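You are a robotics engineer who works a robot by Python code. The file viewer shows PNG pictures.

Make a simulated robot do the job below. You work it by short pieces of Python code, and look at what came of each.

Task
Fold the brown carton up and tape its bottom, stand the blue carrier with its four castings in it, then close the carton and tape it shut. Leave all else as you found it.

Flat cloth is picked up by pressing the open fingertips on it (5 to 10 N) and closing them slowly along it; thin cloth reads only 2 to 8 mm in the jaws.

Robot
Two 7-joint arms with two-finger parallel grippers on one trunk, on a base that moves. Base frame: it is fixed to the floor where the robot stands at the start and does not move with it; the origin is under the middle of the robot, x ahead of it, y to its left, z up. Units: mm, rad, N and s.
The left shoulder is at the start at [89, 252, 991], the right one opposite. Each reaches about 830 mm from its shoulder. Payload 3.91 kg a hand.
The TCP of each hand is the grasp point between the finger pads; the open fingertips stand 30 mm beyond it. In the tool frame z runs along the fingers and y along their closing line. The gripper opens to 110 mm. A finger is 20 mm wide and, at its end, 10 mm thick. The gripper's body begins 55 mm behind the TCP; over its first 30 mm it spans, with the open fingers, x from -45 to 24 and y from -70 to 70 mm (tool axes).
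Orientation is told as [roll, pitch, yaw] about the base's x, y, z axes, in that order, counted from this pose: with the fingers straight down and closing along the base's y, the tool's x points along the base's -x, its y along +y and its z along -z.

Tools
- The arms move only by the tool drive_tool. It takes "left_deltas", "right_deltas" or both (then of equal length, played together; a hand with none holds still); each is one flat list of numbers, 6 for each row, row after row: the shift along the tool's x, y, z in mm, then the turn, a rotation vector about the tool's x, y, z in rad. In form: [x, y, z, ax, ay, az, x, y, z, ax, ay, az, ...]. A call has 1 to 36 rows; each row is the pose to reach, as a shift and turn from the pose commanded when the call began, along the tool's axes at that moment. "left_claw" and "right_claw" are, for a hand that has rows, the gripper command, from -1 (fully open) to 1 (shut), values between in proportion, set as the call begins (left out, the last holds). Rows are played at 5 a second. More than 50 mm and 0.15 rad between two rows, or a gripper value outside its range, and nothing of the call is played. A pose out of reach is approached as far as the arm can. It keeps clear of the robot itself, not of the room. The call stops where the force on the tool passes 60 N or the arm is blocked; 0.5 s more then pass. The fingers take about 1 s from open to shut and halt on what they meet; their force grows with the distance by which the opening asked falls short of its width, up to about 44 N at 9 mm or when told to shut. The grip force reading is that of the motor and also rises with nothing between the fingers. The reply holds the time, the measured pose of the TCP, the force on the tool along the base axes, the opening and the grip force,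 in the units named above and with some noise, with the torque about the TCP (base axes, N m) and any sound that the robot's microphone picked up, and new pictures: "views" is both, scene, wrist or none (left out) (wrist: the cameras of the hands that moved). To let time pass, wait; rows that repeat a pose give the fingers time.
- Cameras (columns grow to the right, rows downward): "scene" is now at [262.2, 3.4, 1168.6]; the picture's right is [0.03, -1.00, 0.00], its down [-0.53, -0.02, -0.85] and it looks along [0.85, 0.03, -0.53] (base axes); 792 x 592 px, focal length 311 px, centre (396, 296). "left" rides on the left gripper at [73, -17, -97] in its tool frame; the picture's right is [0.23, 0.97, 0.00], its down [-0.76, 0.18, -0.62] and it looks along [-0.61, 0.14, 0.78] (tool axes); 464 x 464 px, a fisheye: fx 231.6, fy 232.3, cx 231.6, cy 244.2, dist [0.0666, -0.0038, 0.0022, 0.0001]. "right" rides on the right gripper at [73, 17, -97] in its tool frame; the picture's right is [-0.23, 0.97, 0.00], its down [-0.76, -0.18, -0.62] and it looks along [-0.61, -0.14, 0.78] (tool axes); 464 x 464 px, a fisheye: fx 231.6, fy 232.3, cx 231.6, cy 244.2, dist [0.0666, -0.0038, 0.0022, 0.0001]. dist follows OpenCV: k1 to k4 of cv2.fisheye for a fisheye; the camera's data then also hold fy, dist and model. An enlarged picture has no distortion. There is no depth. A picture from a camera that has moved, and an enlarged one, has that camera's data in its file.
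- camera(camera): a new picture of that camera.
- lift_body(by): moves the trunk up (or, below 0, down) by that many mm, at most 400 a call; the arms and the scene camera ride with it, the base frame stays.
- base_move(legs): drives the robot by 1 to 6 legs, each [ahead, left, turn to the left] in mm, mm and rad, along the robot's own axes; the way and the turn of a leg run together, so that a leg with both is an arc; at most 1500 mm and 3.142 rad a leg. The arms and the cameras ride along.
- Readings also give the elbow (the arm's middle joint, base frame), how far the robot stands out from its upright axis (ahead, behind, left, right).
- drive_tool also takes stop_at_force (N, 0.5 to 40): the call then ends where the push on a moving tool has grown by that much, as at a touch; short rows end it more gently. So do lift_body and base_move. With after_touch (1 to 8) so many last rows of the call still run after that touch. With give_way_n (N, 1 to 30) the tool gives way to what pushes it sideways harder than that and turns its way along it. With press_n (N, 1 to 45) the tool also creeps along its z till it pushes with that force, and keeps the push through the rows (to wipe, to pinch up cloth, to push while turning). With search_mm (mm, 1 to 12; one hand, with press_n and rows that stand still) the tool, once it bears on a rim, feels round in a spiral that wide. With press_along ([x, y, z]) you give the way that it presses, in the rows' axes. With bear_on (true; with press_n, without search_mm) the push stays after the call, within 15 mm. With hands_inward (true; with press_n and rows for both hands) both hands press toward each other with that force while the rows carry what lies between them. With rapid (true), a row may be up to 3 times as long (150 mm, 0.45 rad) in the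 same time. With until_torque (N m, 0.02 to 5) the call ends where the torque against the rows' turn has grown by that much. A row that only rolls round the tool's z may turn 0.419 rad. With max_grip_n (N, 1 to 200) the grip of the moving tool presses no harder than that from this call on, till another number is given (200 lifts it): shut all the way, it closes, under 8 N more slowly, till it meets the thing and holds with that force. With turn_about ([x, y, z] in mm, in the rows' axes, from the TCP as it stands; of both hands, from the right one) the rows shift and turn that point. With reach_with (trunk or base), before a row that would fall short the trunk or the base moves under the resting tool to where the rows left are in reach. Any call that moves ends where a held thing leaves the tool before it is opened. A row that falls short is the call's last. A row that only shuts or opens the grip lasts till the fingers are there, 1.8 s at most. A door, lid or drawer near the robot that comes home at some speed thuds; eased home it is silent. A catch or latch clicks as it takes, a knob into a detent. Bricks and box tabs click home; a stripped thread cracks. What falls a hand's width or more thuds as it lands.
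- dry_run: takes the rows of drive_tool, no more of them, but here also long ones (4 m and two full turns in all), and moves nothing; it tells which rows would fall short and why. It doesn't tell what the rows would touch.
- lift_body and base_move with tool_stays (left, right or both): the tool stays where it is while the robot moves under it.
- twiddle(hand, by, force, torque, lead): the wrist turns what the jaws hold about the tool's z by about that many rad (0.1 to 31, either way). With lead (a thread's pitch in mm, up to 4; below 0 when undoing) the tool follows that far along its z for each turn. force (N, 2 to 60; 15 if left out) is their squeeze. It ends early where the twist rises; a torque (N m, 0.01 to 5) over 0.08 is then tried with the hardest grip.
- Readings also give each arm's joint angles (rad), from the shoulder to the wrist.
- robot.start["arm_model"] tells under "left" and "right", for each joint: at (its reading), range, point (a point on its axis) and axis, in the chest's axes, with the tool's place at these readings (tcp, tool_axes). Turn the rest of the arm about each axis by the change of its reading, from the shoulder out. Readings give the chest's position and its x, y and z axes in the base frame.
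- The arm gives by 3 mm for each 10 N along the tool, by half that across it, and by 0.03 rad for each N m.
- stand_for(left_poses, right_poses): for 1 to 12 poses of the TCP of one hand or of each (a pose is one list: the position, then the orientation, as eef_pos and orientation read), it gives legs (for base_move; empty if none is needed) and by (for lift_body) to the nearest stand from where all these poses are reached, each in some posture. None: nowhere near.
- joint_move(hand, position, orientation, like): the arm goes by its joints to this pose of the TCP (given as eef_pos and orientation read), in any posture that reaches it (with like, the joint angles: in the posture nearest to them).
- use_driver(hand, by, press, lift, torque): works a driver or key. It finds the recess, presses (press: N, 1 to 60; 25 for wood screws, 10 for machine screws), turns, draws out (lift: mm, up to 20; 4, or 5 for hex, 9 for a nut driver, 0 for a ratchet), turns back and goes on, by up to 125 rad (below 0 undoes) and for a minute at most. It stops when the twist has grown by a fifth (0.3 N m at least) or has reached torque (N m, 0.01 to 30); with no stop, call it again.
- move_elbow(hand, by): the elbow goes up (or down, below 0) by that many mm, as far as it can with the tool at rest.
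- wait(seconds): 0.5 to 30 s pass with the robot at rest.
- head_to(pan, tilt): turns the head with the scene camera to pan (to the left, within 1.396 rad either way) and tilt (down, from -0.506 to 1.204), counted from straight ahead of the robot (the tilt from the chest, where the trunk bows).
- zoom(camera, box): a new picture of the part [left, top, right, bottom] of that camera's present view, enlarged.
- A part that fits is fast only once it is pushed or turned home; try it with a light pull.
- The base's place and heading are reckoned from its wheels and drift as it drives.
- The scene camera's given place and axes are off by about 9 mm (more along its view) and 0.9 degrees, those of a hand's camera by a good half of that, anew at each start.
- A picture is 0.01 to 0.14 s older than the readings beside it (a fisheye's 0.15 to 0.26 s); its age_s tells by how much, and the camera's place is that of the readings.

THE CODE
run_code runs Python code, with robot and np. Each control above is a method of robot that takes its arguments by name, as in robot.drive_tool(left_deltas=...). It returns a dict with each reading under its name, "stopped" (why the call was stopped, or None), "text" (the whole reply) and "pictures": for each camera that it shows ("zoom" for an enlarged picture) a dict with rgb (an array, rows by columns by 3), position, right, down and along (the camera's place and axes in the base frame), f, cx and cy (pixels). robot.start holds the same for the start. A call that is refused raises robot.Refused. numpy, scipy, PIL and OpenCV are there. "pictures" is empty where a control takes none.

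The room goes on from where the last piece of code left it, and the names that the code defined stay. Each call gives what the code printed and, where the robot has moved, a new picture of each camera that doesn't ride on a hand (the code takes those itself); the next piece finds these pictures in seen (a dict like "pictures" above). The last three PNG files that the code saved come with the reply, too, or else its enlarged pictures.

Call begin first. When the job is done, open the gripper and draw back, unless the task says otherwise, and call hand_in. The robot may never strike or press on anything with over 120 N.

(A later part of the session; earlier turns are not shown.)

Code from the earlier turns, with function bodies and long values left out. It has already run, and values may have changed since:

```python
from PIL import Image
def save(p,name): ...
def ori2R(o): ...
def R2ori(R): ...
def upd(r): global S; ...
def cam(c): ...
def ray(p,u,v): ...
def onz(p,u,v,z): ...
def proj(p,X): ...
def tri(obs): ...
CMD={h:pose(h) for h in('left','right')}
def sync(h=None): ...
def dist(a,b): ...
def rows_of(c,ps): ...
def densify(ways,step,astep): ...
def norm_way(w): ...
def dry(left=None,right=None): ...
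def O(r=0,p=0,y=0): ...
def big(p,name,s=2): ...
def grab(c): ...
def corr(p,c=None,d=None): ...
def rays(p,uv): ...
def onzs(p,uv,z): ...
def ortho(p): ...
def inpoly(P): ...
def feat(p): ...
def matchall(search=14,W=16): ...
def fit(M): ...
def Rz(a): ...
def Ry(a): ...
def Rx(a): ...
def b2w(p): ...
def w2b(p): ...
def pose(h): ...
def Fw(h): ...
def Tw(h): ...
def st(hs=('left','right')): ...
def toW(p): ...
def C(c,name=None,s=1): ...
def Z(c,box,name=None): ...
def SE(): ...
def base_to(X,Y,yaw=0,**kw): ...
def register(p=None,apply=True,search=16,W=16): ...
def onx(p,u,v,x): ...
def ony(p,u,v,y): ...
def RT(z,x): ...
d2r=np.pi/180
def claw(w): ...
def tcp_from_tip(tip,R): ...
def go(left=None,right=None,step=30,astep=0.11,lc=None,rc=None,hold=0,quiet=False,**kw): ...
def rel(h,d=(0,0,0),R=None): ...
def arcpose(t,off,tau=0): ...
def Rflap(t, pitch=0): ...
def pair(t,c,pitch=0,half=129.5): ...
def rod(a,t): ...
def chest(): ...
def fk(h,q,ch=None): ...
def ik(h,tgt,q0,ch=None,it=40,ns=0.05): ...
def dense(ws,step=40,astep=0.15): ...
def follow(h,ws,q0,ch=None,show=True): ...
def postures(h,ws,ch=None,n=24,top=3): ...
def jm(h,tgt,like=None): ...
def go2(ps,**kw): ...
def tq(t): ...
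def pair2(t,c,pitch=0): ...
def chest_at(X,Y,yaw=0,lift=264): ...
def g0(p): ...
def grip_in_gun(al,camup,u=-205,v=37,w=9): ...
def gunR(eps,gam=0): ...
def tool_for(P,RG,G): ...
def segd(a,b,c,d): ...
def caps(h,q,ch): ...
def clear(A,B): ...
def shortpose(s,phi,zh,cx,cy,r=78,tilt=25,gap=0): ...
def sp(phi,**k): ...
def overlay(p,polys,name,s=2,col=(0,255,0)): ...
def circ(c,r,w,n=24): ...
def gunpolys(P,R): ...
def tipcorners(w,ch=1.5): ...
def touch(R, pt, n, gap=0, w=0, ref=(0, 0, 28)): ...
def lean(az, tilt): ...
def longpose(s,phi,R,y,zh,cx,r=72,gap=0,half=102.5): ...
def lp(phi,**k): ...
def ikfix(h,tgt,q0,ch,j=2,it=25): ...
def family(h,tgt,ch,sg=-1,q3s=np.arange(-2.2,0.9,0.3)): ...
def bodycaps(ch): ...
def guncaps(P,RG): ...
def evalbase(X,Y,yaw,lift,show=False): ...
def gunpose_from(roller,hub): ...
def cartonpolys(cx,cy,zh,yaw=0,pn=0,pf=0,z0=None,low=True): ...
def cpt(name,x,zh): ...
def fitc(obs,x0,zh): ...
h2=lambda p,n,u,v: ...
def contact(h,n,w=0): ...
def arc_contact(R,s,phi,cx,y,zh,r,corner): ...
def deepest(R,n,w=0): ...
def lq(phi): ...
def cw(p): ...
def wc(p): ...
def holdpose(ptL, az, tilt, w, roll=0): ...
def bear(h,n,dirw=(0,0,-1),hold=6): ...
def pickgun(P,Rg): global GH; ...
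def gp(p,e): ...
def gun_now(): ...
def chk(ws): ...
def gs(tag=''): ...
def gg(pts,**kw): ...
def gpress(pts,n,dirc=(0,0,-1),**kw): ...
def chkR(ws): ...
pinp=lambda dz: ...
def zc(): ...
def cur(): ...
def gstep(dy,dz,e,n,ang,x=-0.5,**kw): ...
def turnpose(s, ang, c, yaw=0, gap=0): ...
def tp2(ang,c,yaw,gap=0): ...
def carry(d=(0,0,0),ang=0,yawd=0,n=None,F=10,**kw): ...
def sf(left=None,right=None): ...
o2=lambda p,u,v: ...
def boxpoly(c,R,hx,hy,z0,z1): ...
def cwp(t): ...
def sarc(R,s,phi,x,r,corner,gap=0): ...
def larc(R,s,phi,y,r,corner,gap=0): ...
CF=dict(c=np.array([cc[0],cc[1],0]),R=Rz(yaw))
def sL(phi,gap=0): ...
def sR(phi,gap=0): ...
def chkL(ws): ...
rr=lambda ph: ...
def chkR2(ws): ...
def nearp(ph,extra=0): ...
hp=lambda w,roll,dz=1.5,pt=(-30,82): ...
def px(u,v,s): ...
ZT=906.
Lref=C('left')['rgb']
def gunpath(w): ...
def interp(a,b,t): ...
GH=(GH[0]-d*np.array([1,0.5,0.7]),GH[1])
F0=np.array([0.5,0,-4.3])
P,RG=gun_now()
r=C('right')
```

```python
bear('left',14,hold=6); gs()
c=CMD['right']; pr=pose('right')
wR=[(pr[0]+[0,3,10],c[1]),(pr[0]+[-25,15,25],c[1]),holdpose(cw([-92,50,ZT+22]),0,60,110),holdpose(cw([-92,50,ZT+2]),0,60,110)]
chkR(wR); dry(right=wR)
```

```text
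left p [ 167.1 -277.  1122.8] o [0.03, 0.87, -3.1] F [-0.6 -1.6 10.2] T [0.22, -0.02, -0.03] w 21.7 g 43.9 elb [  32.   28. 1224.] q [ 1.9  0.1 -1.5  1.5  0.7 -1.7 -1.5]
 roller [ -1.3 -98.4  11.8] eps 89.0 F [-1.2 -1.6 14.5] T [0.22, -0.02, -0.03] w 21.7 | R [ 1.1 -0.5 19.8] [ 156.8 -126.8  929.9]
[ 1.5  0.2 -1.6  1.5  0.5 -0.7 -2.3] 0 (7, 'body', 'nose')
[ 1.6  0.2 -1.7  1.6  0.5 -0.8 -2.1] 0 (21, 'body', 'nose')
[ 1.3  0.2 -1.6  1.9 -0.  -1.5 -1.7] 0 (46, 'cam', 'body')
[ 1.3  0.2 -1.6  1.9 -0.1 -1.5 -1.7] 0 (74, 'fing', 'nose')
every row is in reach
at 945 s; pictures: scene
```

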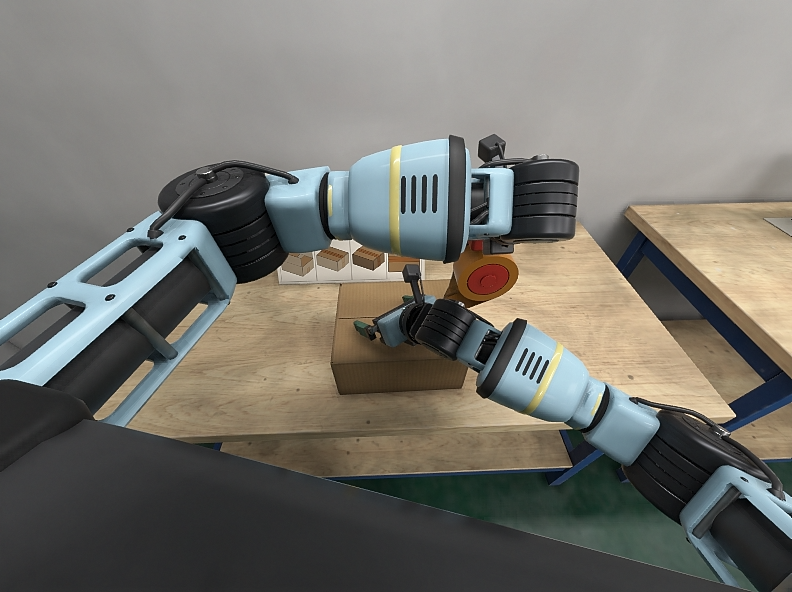

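```python
go(right=wR[0],step=2,hold=2); gs()
go(right=wR[1],step=6,hold=1,quiet=True)
go(right=wR[2],step=10,astep=0.06,hold=3); gs()
P,RG=gun_now()
r=C('right'); big(r,'a.png',2)
overlay(r,gunpolys(P,RG)+cartonpolys(CF['c'][0],CF['c'][1],ZT-3,0.95*d2r,pf=90,pn=90,low=False),'b.png',2)
```

```text
right p [ 155.3 -126.   929.6] o [-0.0, 0.93, -2.56] F [ 0.3 -0.3  5.5] T [0.07, -0.08, 0.01] w 109.9 g 0.0 elb [-163. -452. 1026.] q [ 1.2  0.1 -1.3  1.5  0.5 -0.9 -2.6]
 roller [ -2.  -99.5  10.7] eps 89.0 F [-1.2 -2.3 13.2] T [0.25, -0.03, 0.02] w 21.7 | R [ 0.2 -0.3  5.5] [ 155.3 -126.   929.6]
  off right 11.1 0.025
right p [  57.9 -157.2  949.4] o [0.0, 1.05, -3.14] F [ 0.9  0.4 -0.1] T [0.02, -0.02, -0.02] w 109.9 g 0.0 elb [-215. -434.  959.] q [ 1.   0.1 -1.3  1.9 -0.2 -1.5 -2. ]
 roller [ -1.9 -99.4  10.7] eps 89.0 F [-0.4 -1.7 14.8] T [0.26, 0.01, 0.0] w 21.7 | R [ 0.9  0.4 -0.1] [  57.9 -157.2  949.4]
at 952 s; pictures: scene, a.png, b.png
```

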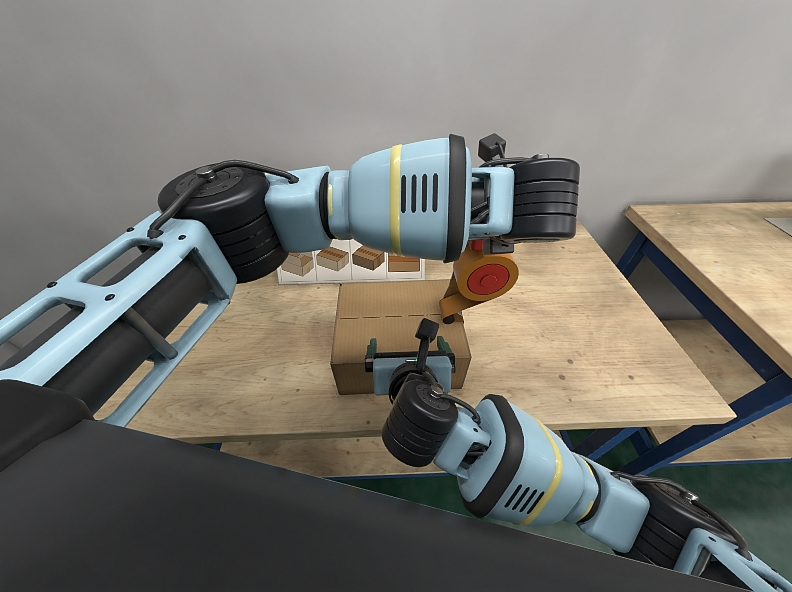

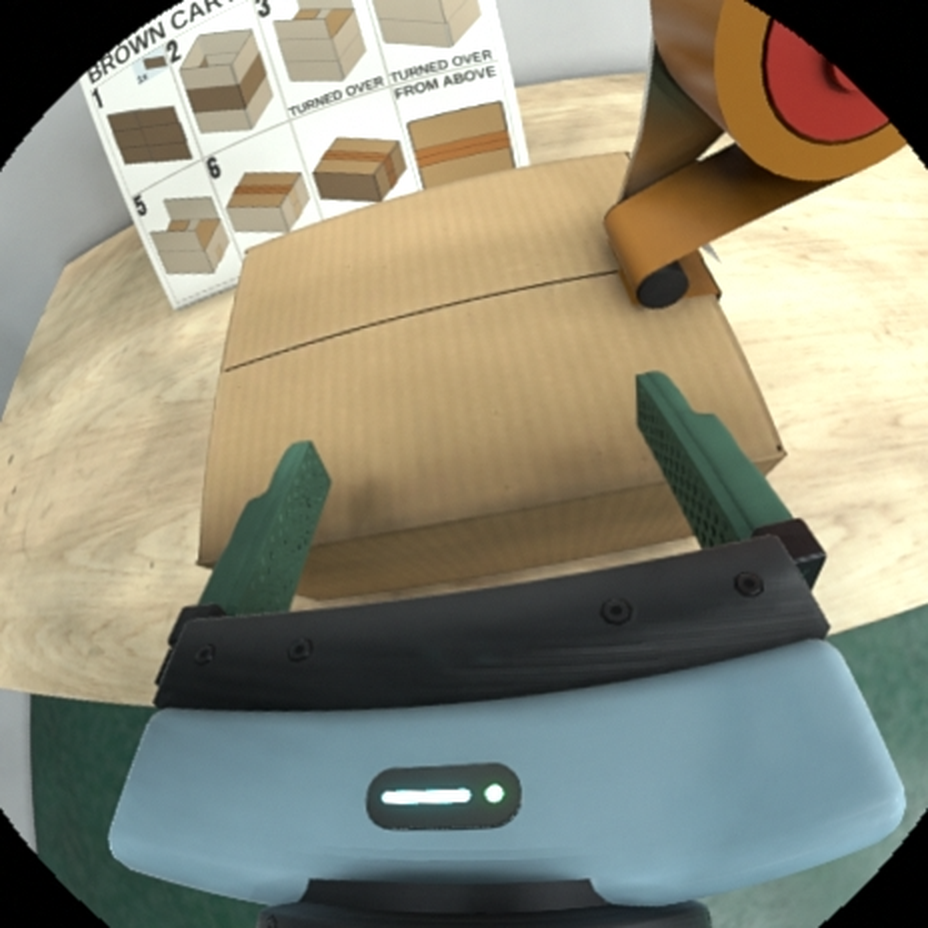

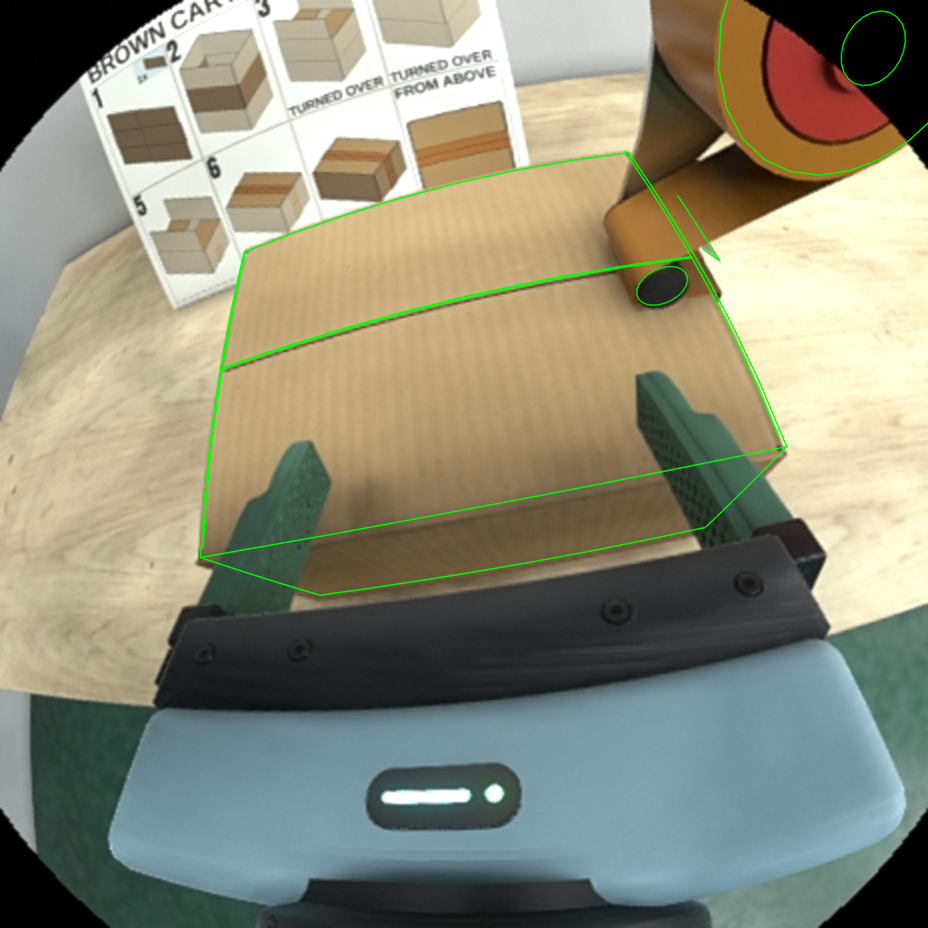

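```python
wR[3]=holdpose(cw([-94,50,ZT+1]),0,60,110)
go(right=wR[3],step=4,hold=1)
bear('right',12,hold=6); gs()
z=Z('right',[290,90,390,190],'a.png')
w=[gp([-2,-50,ZT+11],80),gp([-2,5,ZT+11],67),gp([-2,60,ZT+11],52),gp([-2,118,ZT+11],36),gp([-2,143,ZT-10],25),gp([-2,143,ZT-58],25),gp([-2,143,ZT-58],56)]
chk(w); dry(left=w)
```

```text
right p [  56.9 -159.8  927.5] o [0.0, 1.05, -3.14] F [0.2 0.8 1.3] T [0.02, -0.02, 0.0] w 109.9 g 0.1 elb [-223. -435.  952.] q [ 1.   0.1 -1.3  1.9 -0.3 -1.4 -2. ]
right p [  57.2 -158.5  927.4] o [-0.0, 1.07, -3.14] F [-0.3  0.4 12.1] T [-0.07, -0.25, 0.02] w 110.0 g 0.0 elb [-225. -435.  950.] q [ 0.9  0.1 -1.3  1.9 -0.3 -1.4 -2. ]
 roller [ -1.7 -98.3  10.7] eps 89.2 F [-1.1 -0.5 12.8] T [0.19, 0.01, 0.03] w 21.7 | R [-0.3  0.4 12.1] [  57.2 -158.5  927.4]
[ 2.   0.4 -1.7  1.9  0.8 -1.6 -1.3] 0 (47, 'nose', 'fing') (191, 'fore', 'chest')
[ 1.9  0.8 -1.6  2.2  0.7 -1.4 -1.2] 0 (39, 'nose', 'fing') (180, 'fore', 'chest')
[ 1.7  1.2 -1.4  2.3  0.6 -1.  -1.2] 0 (44, 'nose', 'fing') (181, 'fore', 'chest')
[ 1.4  1.6 -1.4  2.3  0.3 -0.4 -0.9] 0 (74, 'nose', 'fing') (205, 'fore', 'chest')
[ 1.6  1.7 -1.8  2.1 -1.2 -0.2  0.6] 0 (114, 'nose', 'fing') (256, 'fore', 'chest')
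[ 1.3  1.6 -1.7  2.  -1.4 -0.3  0.8] 0 (130, 'nose', 'fing') (276, 'fore', 'chest')
[ 1.4  1.4 -1.4  2.3  0.5 -0.8 -1.2] 0 (110, 'roll', 'fing') (214, 'fore', 'chest')
every row is in reach
at 956 s; pictures: scene, a.png
```

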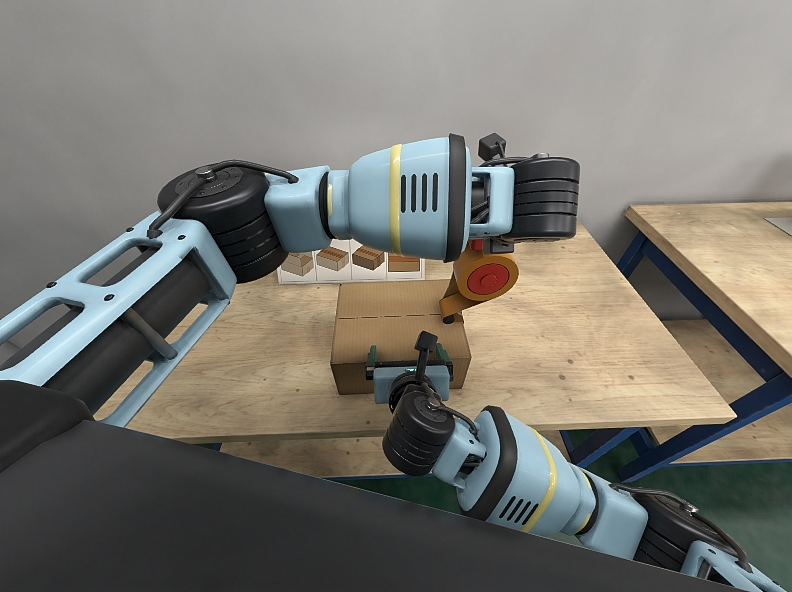

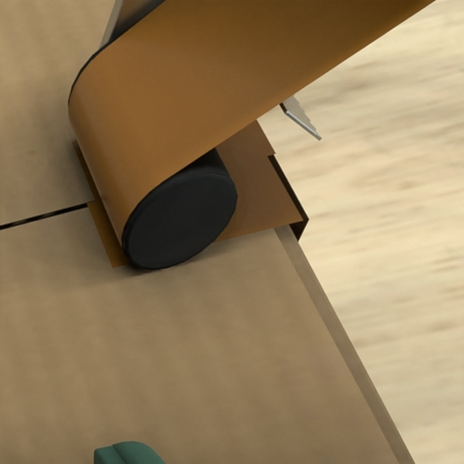

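```python
gpress([(-2,-75,zc(),85)],12,step=3)
gpress([(-2,-50,zc(),80)],12,step=3)
gpress([(-2,-22,zc(),74)],11,step=3)
gpress([(-2,5,zc(),67)],10,step=3)
st()
r=C('right'); big(r,'a.png',2)
```

```text
>> ['heard: rip']
 roller [ -1.1 -76.5  11.1] eps 84.9 F [-1.  -0.9 11.9] T [0.02, -0.04, -0.01] w 21.7 | R [ 0.1 -0.  11.3] [  57.3 -158.4  927.5]
  >> ['heard: rip']
 roller [ -2.3 -50.8  10. ] eps 79.6 F [-0.2 -1.6 11.5] T [-0.23, -0.06, 0.0] w 21.7 | R [ 0.5  0.5 12.2] [  57.3 -158.4  927.5]
  >> ['heard: rip']
 roller [ -2.4 -24.6  11.1] eps 73.5 F [-2.6 -0.5 11.3] T [-0.34, -0.09, -0.03] w 21.7 | R [ 0.5 -0.7 11.5] [  57.3 -158.3  927.5]
  >> ['heard: rip, rip']
 roller [-2.3  4.6  9.5] eps 66.9 F [ 0.4 -1.7  8.8] T [-0.49, -0.12, -0.03] w 21.7 | R [-0.1  0.  12.2] [  58.1 -158.8  927.5]
left p [ 163.3  -94.7 1117.3] o [0.58, 0.78, -2.69] F [ 1.  -1.7  4.5] T [-0.49, -0.12, -0.03] w 21.7 g 44.1 elb [  16.  256. 1184.] q [ 1.7  0.8 -1.4  2.2  0.6 -1.5 -1.3]
right p [  58.1 -158.8  927.5] o [-0.0, 1.07, -3.14] F [-0.1  0.  12.2] T [-0.06, -0.28, -0.05] w 109.9 g 0.1 elb [-225. -438.  950.] q [ 0.9  0.1 -1.3  1.9 -0.3 -1.4 -2. ]
at 973 s; pictures: scene, a.png
```

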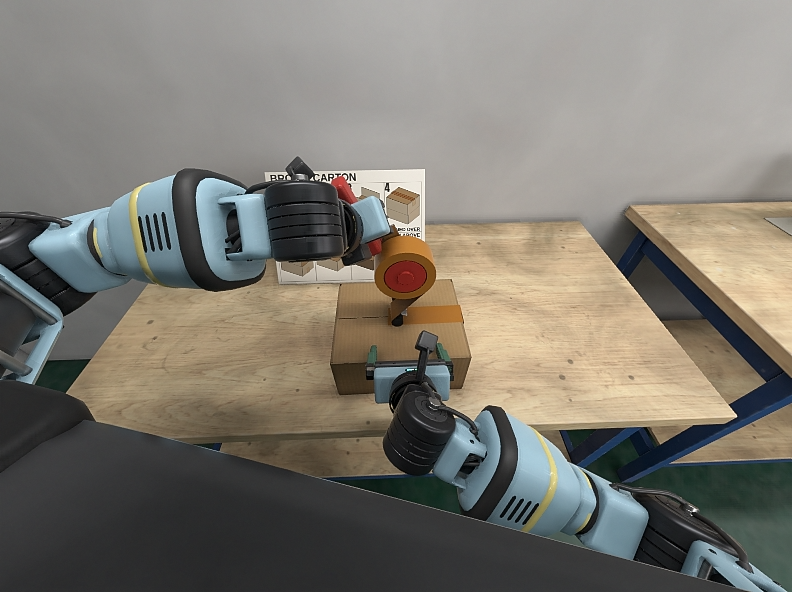

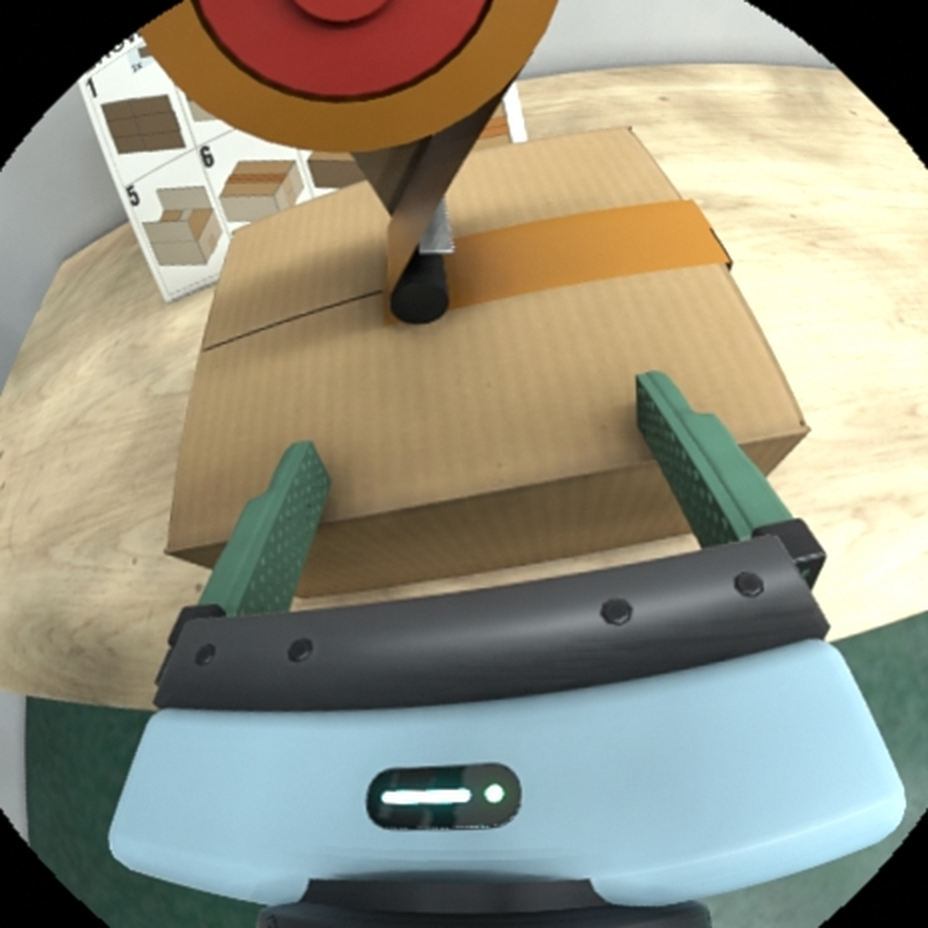

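```python
gpress([(-2,33,zc(),60)],9,step=3)
gpress([(-2,60,zc(),52)],8,step=3)
gpress([(-2,90,zc(),44)],7,step=3)
gpress([(-2,118,zc(),36)],6.5,step=3)
st()
r=C('right'); big(r,'a.png',2)
P,RG=gun_now(); overlay(r,gunpolys(P,RG)+cartonpolys(CF['c'][0],CF['c'][1],ZT-3,0.95*d2r,pf=90,pn=90,low=False),'b.png',2)
```

```text
>> ['heard: rip']
 roller [-1.3 34.2  9.7] eps 60.1 F [-1.1 -1.6 10. ] T [-0.47, -0.07, -0.02] w 21.7 | R [ 0.1 -0.5 12. ] [  58.2 -158.7  927.5]
  >> ['heard: rip']
 roller [-3.2 60.2  8.6] eps 52.2 F [-0.4  1.1  8.6] T [-0.42, 0.01, -0.04] w 21.7 | R [ 0.6 -0.5 12.4] [  58.3 -158.7  927.5]
  >> ['heard: rip, rip']
 roller [-0.6 90.2  9.2] eps 44.2 F [-0.3 -0.4  5.7] T [-0.6, -0.03, -0.02] w 21.7 | R [ 0.   0.9 12.8] [  58.4 -158.7  927.5]
  >> ['heard: rip']
 roller [ -2.4 117.9   8.7] eps 36.0 F [-0.5 -0.4  5.4] T [-0.36, -0.09, 0.03] w 21.7 | R [ 0.8  0.4 12.9] [  58.4 -158.7  927.5]
left p [ 159.9  115.5 1063.2] o [1.13, 0.46, -2.36] F [ 0.  -0.4  1.1] T [-0.36, -0.1, 0.03] w 21.7 g 44.0 elb [-182.  438. 1208.] q [ 1.3  1.6 -1.3  2.3  0.3 -0.4 -0.9]
right p [  58.4 -158.7  927.5] o [-0.0, 1.07, -3.14] F [ 0.8  0.4 12.9] T [-0.08, -0.24, 0.01] w 109.9 g 0.0 elb [-225. -438.  950.] q [ 0.9  0.1 -1.3  1.9 -0.3 -1.4 -2. ]
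at 992 s; pictures: scene, a.png, b.png
```

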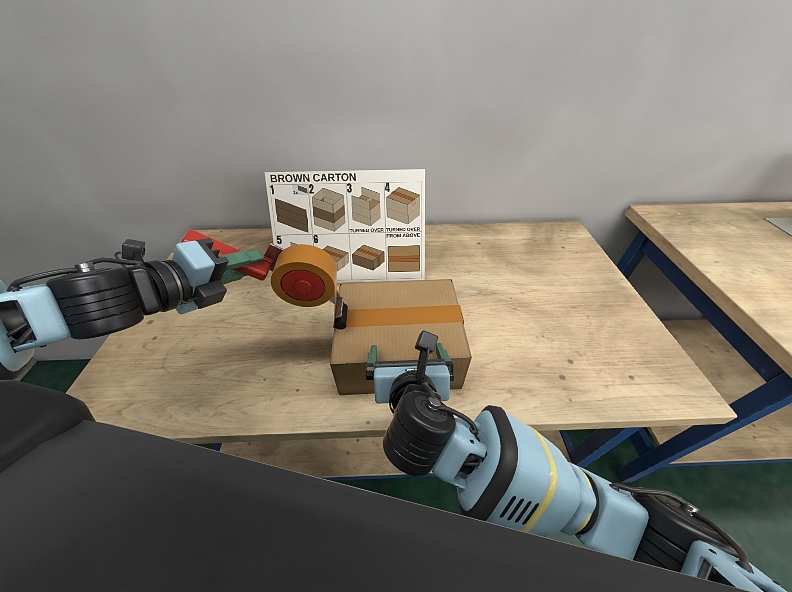

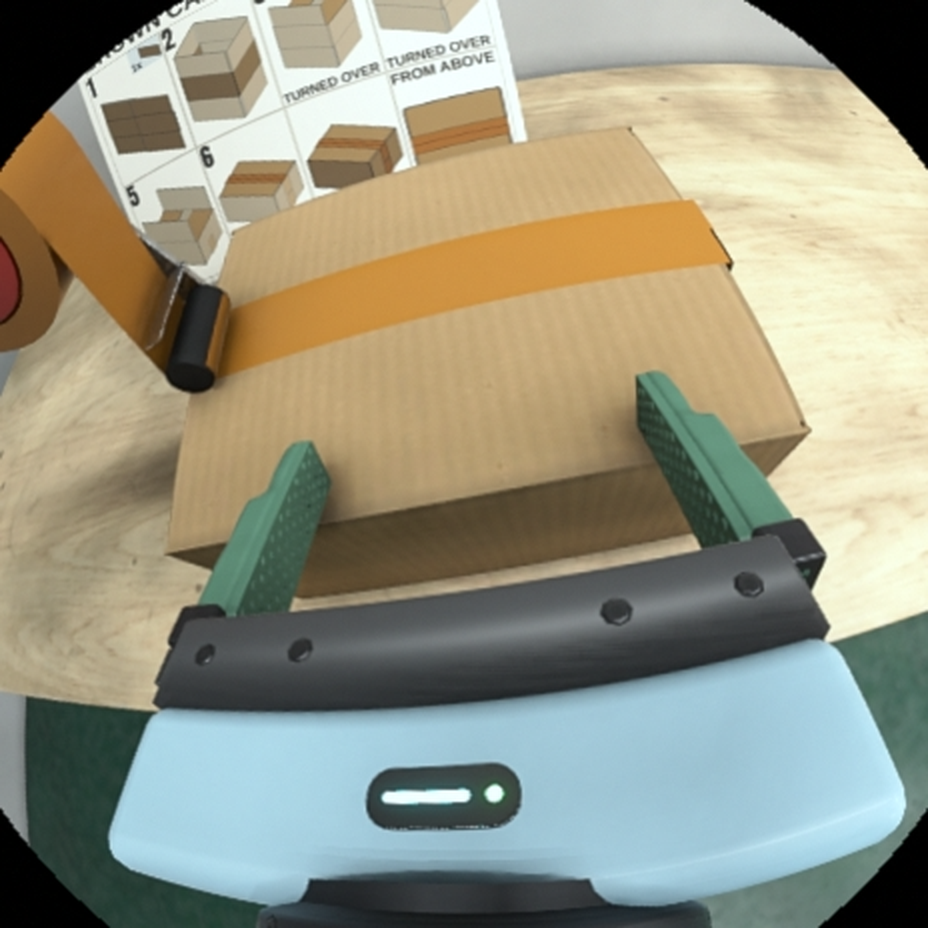

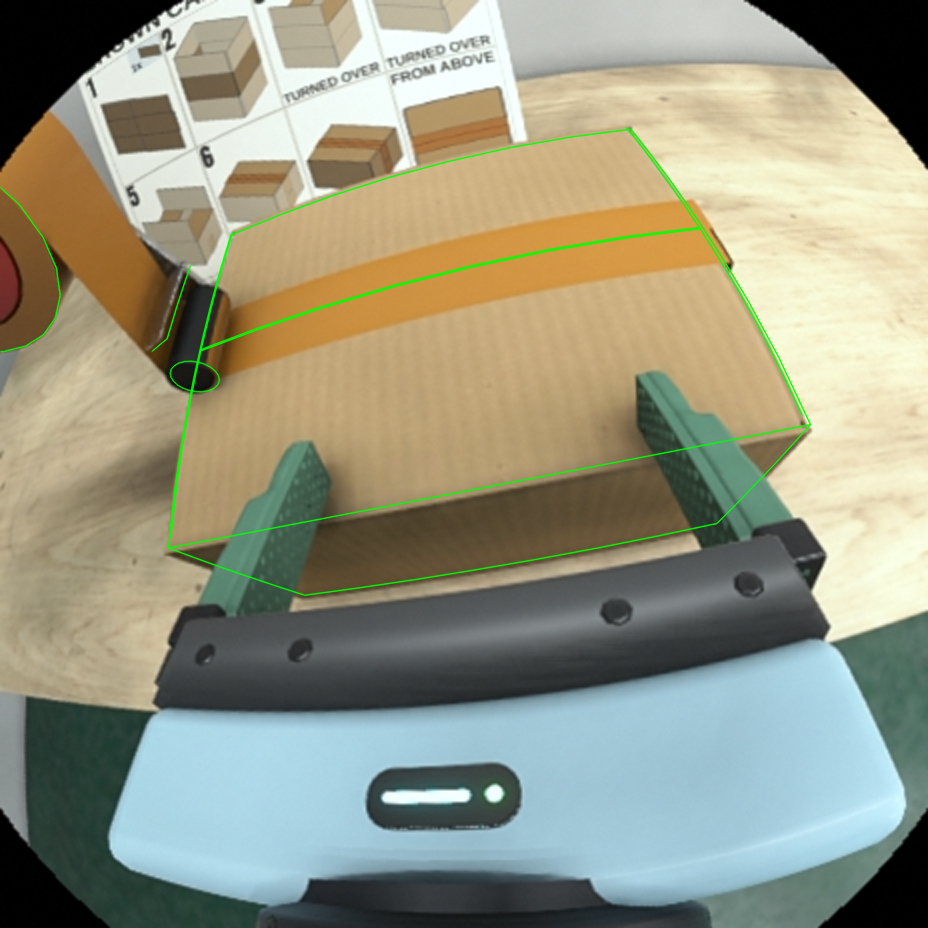

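```python
for a in ((7,0,32,5,0),(6,-2,30,5,25),(4,-4,28,5,50),(1.5,-5,26,5,75),(0,-8,25,5,90)):
    r=gstep(*a,x=-2,step=2)
    if r['stopped']: break
st()
r=C('right'); big(r,'a.png',2)
```

```text
roller [ -1.6 128.2   8.7] eps 32.5 F [ 0.3 -1.   2.9] T [-0.11, -0.04, 0.02] w 21.7 | R [-0.3  0.1 13.6] [  58.5 -158.7  927.6]
 roller [ -1.6 131.    7.8] eps 29.4 F [-0.5  1.3  6.1] T [-0.45, -0.01, 0.06] w 21.7 | R [ 0.1 -0.7 11.9] [  58.4 -158.5  927.5]
  off left 4.6 0.009
 roller [ -1.5 140.7   2.1] eps 28.5 F [-0.4  5.4  6. ] T [-0.1, 0.01, 0.01] w 21.7 | R [ 0.3  0.2 12.1] [  56.6 -158.5  928.5]
  off left 3.5 0.013
 roller [ -1.3 139.1   2.2] eps 25.3 F [-0.6  4.6  8.6] T [-0.64, 0.08, -0.06] w 21.7 | R [ 0.9 -0.5 12.3] [  56.5 -158.5  928.5]
  off left 6.4 0.022
 roller [ -2.5 141.2   2.3] eps 23.7 F [-0.7  6.6 13.2] T [-1.18, 0.06, 0.03] w 21.7 | R [ 0.7  0.  11.5] [  56.3 -158.5  928.4]
left p [ 158.   167.  1022.6] o [1.3, 0.31, -2.29] F [-0.4  6.6  8.9] T [-1.18, 0.04, 0.03] w 21.7 g 44.3 elb [-205.  446. 1207.] q [ 1.6  1.7 -1.8  2.1 -1.2 -0.2  0.6]
right p [  56.3 -158.5  928.4] o [-0.0, 1.07, -3.14] F [ 0.7  0.1 11.5] T [-0.06, -0.25, 0.02] w 109.9 g 0.1 elb [-225. -438.  950.] q [ 0.9  0.1 -1.3  1.9 -0.3 -1.4 -2. ]
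at 1006 s; pictures: scene, a.png
```

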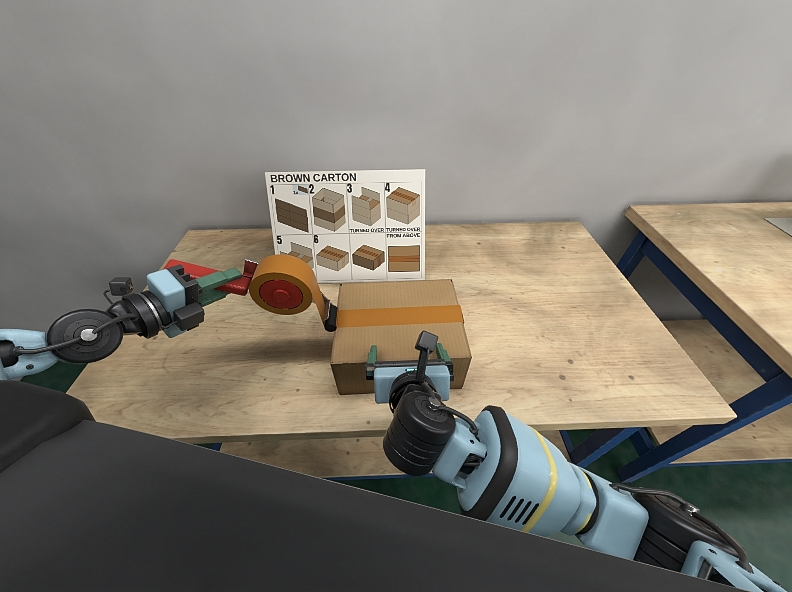

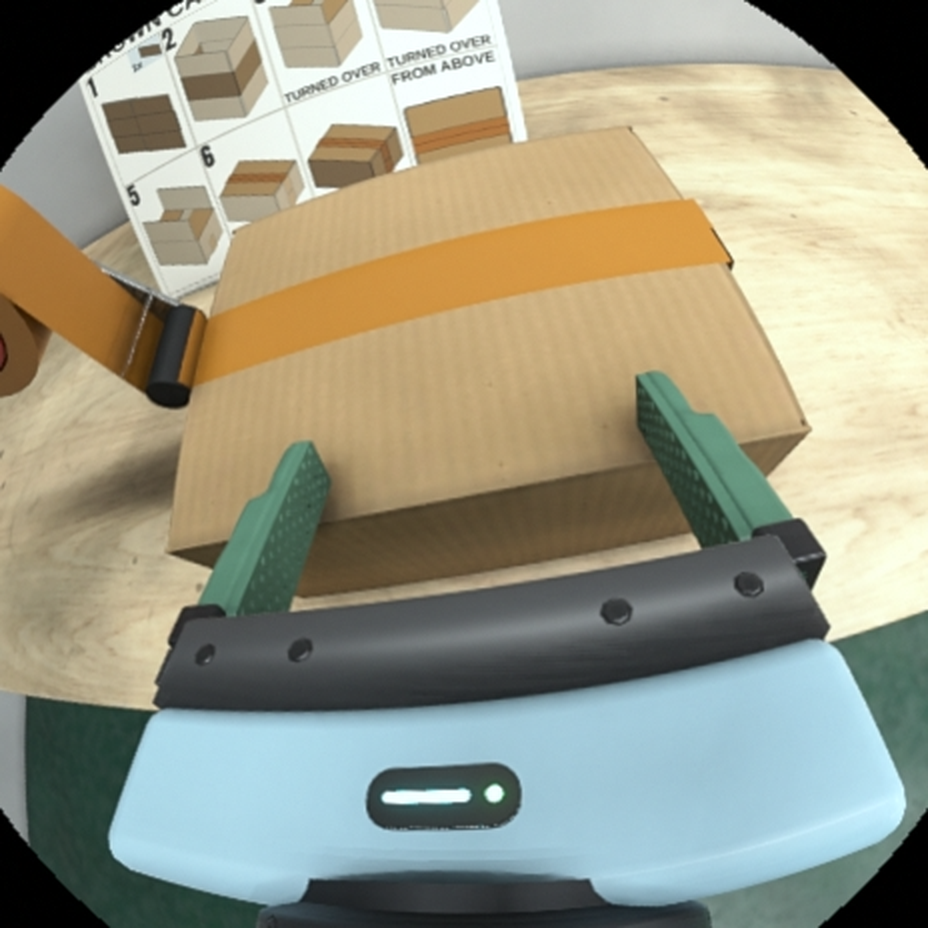

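```python
P,RG=gun_now()
z=Z('right',[40,120,140,220]); overlay(z,gunpolys(P,RG)[:1],'a.png',2)
Image.fromarray(np.hstack([Lref,C('left')['rgb']])).save('c.png')
c=CMD['left']; RGc=c[1]@GH[1].T; print('cmd roller',wc(c[0]-RGc@GH[0])-[0,0,ZT])
gg([(-2,143.5,1,25)],step=1.5)
```

```text
cmd roller [ -2.5 141.2   2.3]
 roller [ -1.9 140.9   0.1] eps 24.9 F [-0.7  7.7 12.7] T [-0.88, -0.01, -0.03] w 21.7 | R [ 0.2 -0.2 12. ] [  56.2 -158.6  928.5]
at 1007 s; pictures: scene, a.png, c.png
```

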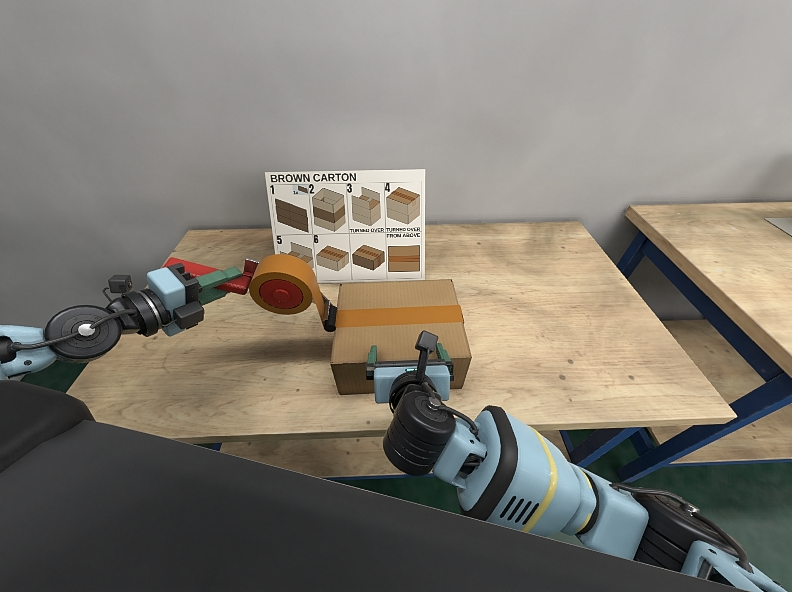

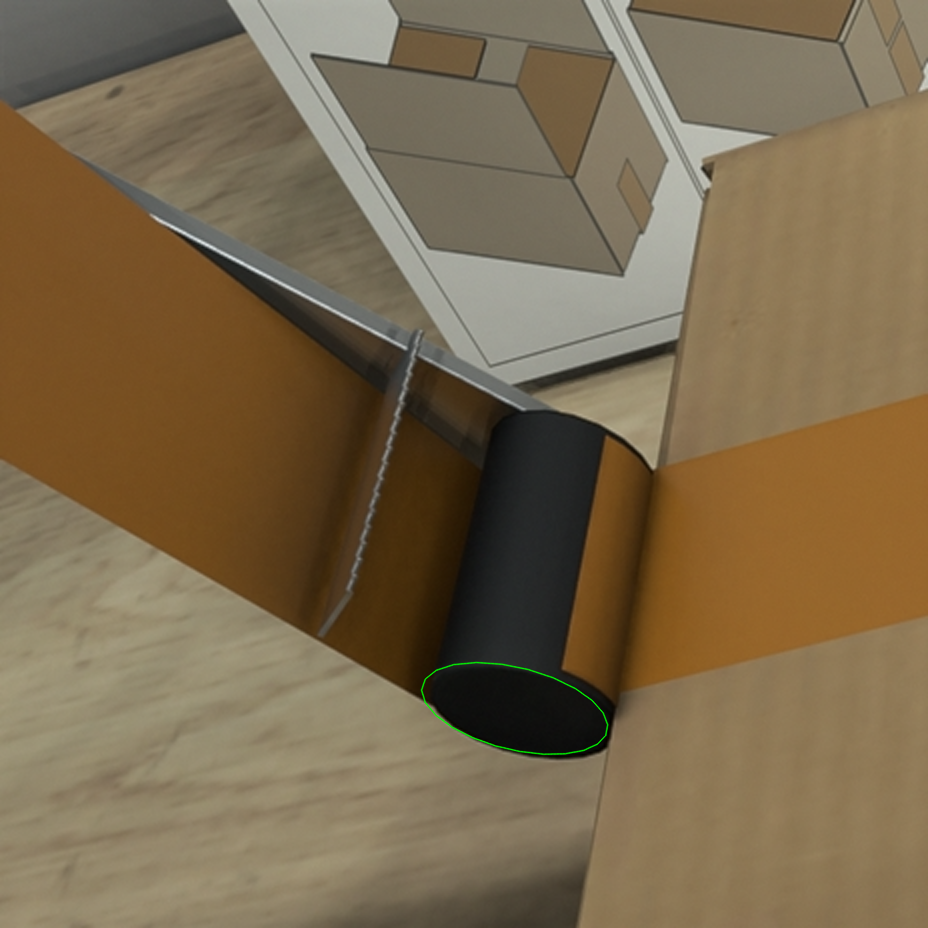

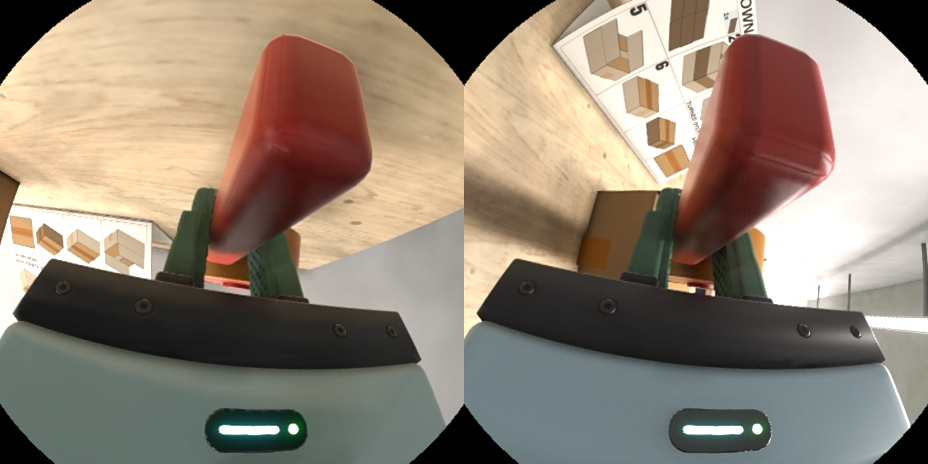

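```python
for i in range(3):
    go(left=rel('left',CF['R']@np.array([0,2.0,0])),step=1,hold=2,quiet=True); gs()
    if (Fw('left')-F0)[2]<5: break
```

```text
roller [ -3.2 147.7 -13.2] eps 27.1 F [-0.6 -1.1 -0.6] T [0.35, 0.04, 0.03] w 21.7 | R [-0.1 -0.9 12.1] [  58.1 -158.7  928.1]
at 1009 s; pictures: scene
```

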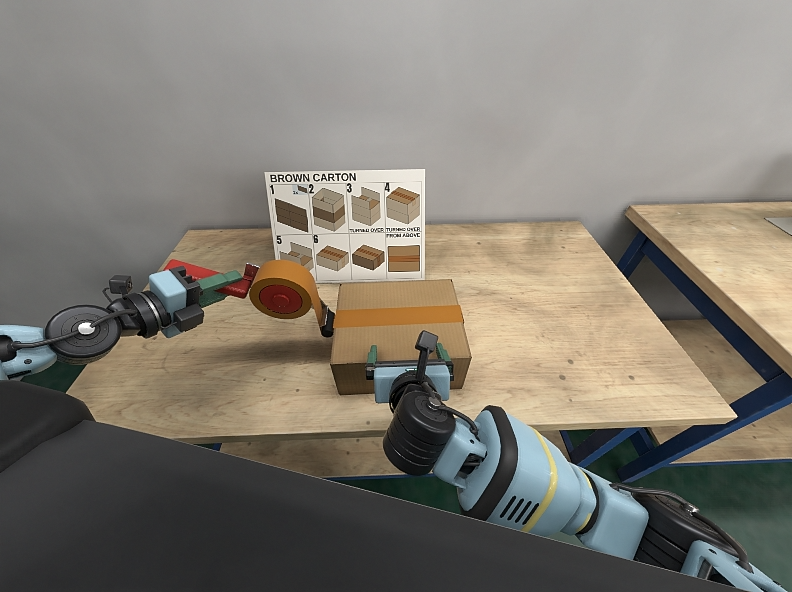

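```python
sync('left')
gg([(-2,146,-10,26)],step=1.5)
gstep(0,0,26,5,90,x=-2,step=2,hold=5)
gstep(0,-8,25,5,90,x=-2,step=2)
r=C('right'); big(r,'a.png',2); C('left','b.png',2);
```

```text
roller [ -3.4 147.6 -10.8] eps 26.2 F [-1.3  0.5  0.6] T [0.37, 0.05, 0.0] w 21.7 | R [ 0.3 -0.1 13.1] [  58.  -158.7  928.1]
  >> ['heard: rip']
  off left 3.9 0.016
 roller [ -3.6 145.9 -14.7] eps 26.9 F [-0.3  3.7 -0.1] T [0.77, 0.0, 0.03] w 21.7 | R [ 0.2  0.5 12.3] [  57.9 -158.3  928.1]
  >> ['heard: rip']
 roller [ -0.9 146.1 -22.5] eps 25.2 F [-1.   6.3  0. ] T [1.0, 0.03, 0.02] w 21.7 | R [-0.6 -0.1 12.4] [  58.8 -158.   927.4]
at 1015 s; pictures: scene, a.png, b.png
```

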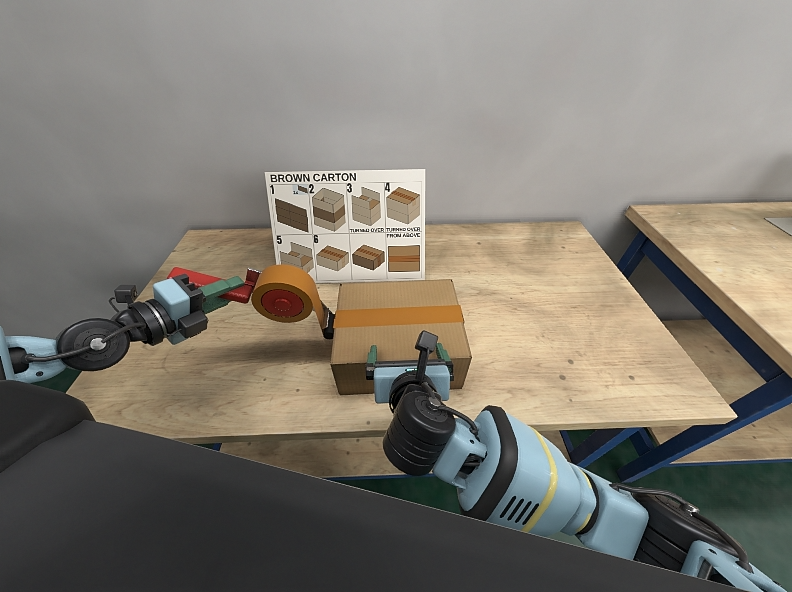

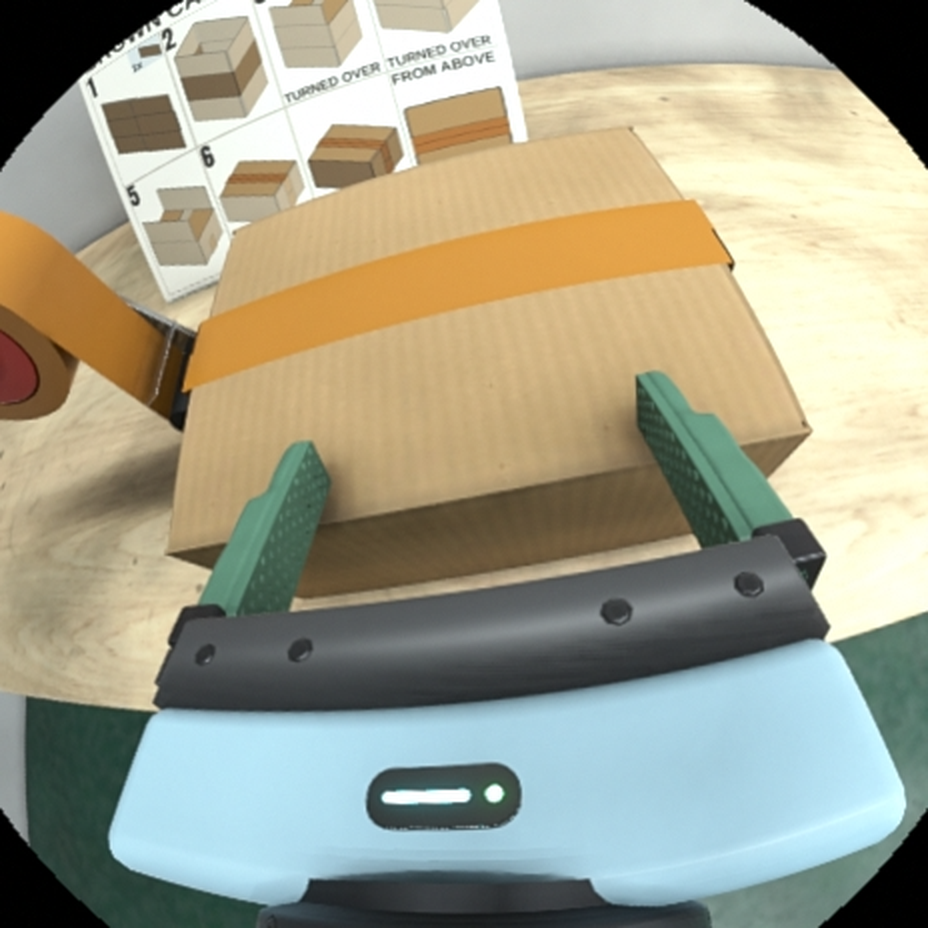

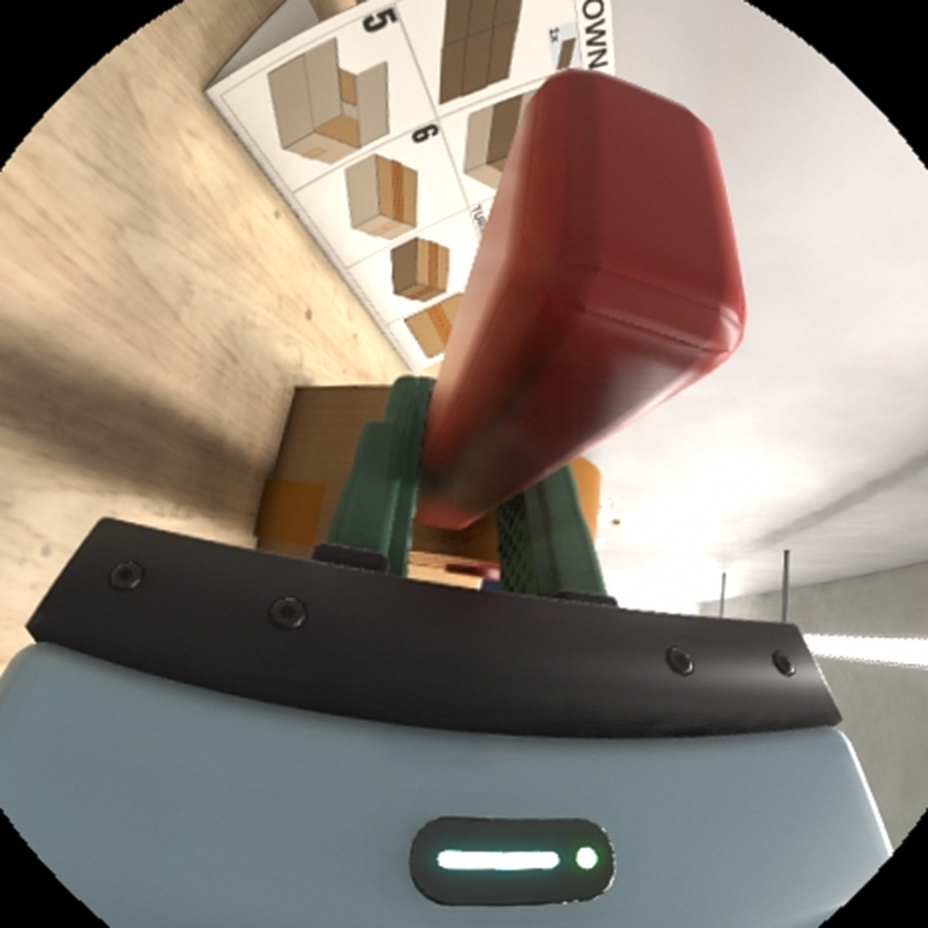

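```python
for i in range(5):
    y,z,e=cur()
    if z<-55: break
    r=gstep(0,max(-10,-58-z),25,4.5,90,x=-2,step=2.5)
    if r['stopped']: break
st()
```

```text
roller [ -2.5 145.7 -31.9] eps 24.7 F [ 0.   5.  -0.5] T [0.88, -0.02, 0.02] w 21.7 | R [ 0.8  0.1 12.3] [  58.9 -158.   927.4]
 roller [ -1.6 146.1 -41.6] eps 24.9 F [-0.2  4.1  0.2] T [0.88, 0.01, 0.08] w 21.7 | R [-0.2 -0.1 12.5] [  58.9 -158.1  927.4]
  >> ['heard: rip']
 roller [ -3.1 145.7 -51.2] eps 25.0 F [-0.5  4.4 -0.1] T [0.87, 0.03, -0.01] w 21.7 | R [ 0.1 -0.8 11.9] [  58.9 -158.1  927.4]
 roller [ -1.9 145.6 -57.7] eps 24.9 F [-0.2  5.1  0.4] T [0.82, 0.07, -0.04] w 21.7 | R [-0.1 -0.3 12. ] [  58.9 -158.1  927.4]
left p [158.1 169.  966.1] o [1.28, 0.33, -2.29] F [ 0.2  5.1 -3.9] T [0.81, 0.09, -0.04] w 21.7 g 43.9 elb [-182.  440. 1194.] q [ 1.6  1.6 -1.9  2.  -1.4 -0.4  0.8]
right p [  58.9 -158.1  927.4] o [-0.0, 1.07, -3.14] F [-0.1 -0.3 12. ] T [-0.04, -0.26, 0.0] w 109.9 g 0.0 elb [-225. -438.  950.] q [ 0.9  0.1 -1.3  1.9 -0.3 -1.4 -2. ]
at 1023 s; pictures: scene
```

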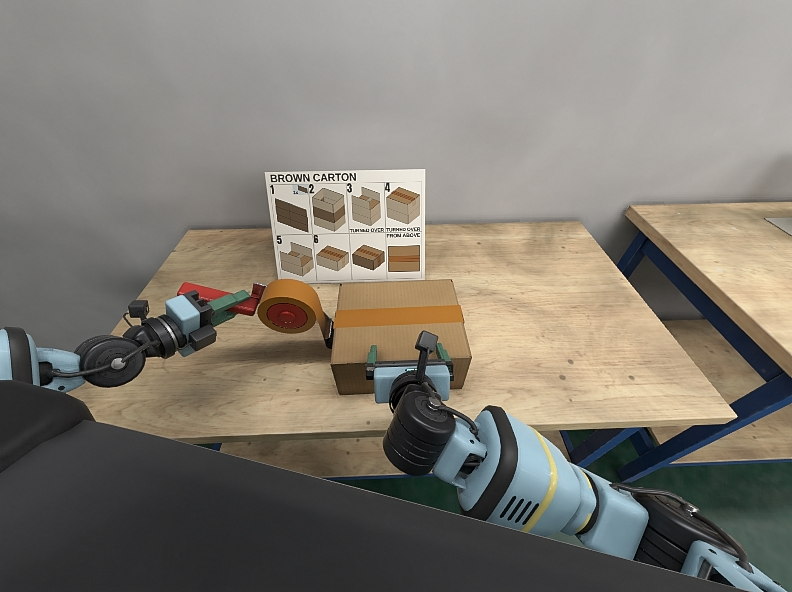

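```python
r=gstep(0,-7,25,4.5,90,x=-2,step=2.5)
cut=False
for e in (35,44,50,54,57):
    r=gstep(0,0,e,4,90,x=-2)
    if 'snap' in r['text'] or r['stopped']: cut=True; break
    # go() may have appended a wait, so look at the printed sounds too
    if e>=50: break
st()
r=C('right'); big(r,'a.png',2)
```

```text
>> ['heard: snap, rip']
 roller [ -1.2 145.4 -64.5] eps 24.9 F [ 0.2  3.9 -0.1] T [0.78, -0.02, 0.08] w 21.7 | R [ 0.3 -0.7 12.7] [  58.9 -158.1  927.4]
 roller [ -2.5 146.4 -64.9] eps 34.8 F [-1.1  2.7  0.3] T [0.66, 0.01, -0.04] w 21.7 | R [ 1.1  0.3 13.1] [  58.8 -158.3  927.4]
 roller [ -2.9 146.  -64.9] eps 44.2 F [0.1 1.6 0.3] T [0.65, 0.07, -0.06] w 21.7 | R [ 0.2  0.8 11.8] [  58.8 -158.3  927.4]
  >> ['heard: snap']
 roller [ -0.4 146.7 -64.2] eps 49.7 F [-0.3  2.5  1. ] T [0.59, 0.07, -0.03] w 21.7 | R [ 0.6  0.1 11.7] [  58.8 -158.3  927.4]
left p [ 160.3  105.1 1020.2] o [0.93, 0.63, -2.47] F [ 0.1  2.5 -3.3] T [0.59, 0.08, -0.03] w 21.7 g 43.7 elb [-151.  429. 1197.] q [ 1.7  1.5 -1.7  2.3  0.3 -0.6 -1. ]
right p [  58.8 -158.3  927.4] o [-0.0, 1.07, -3.14] F [ 0.6  0.1 11.7] T [-0.03, -0.28, 0.02] w 109.9 g 0.1 elb [-225. -438.  950.] q [ 0.9  0.1 -1.3  1.9 -0.3 -1.4 -2. ]
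at 1033 s; pictures: scene, a.png
```

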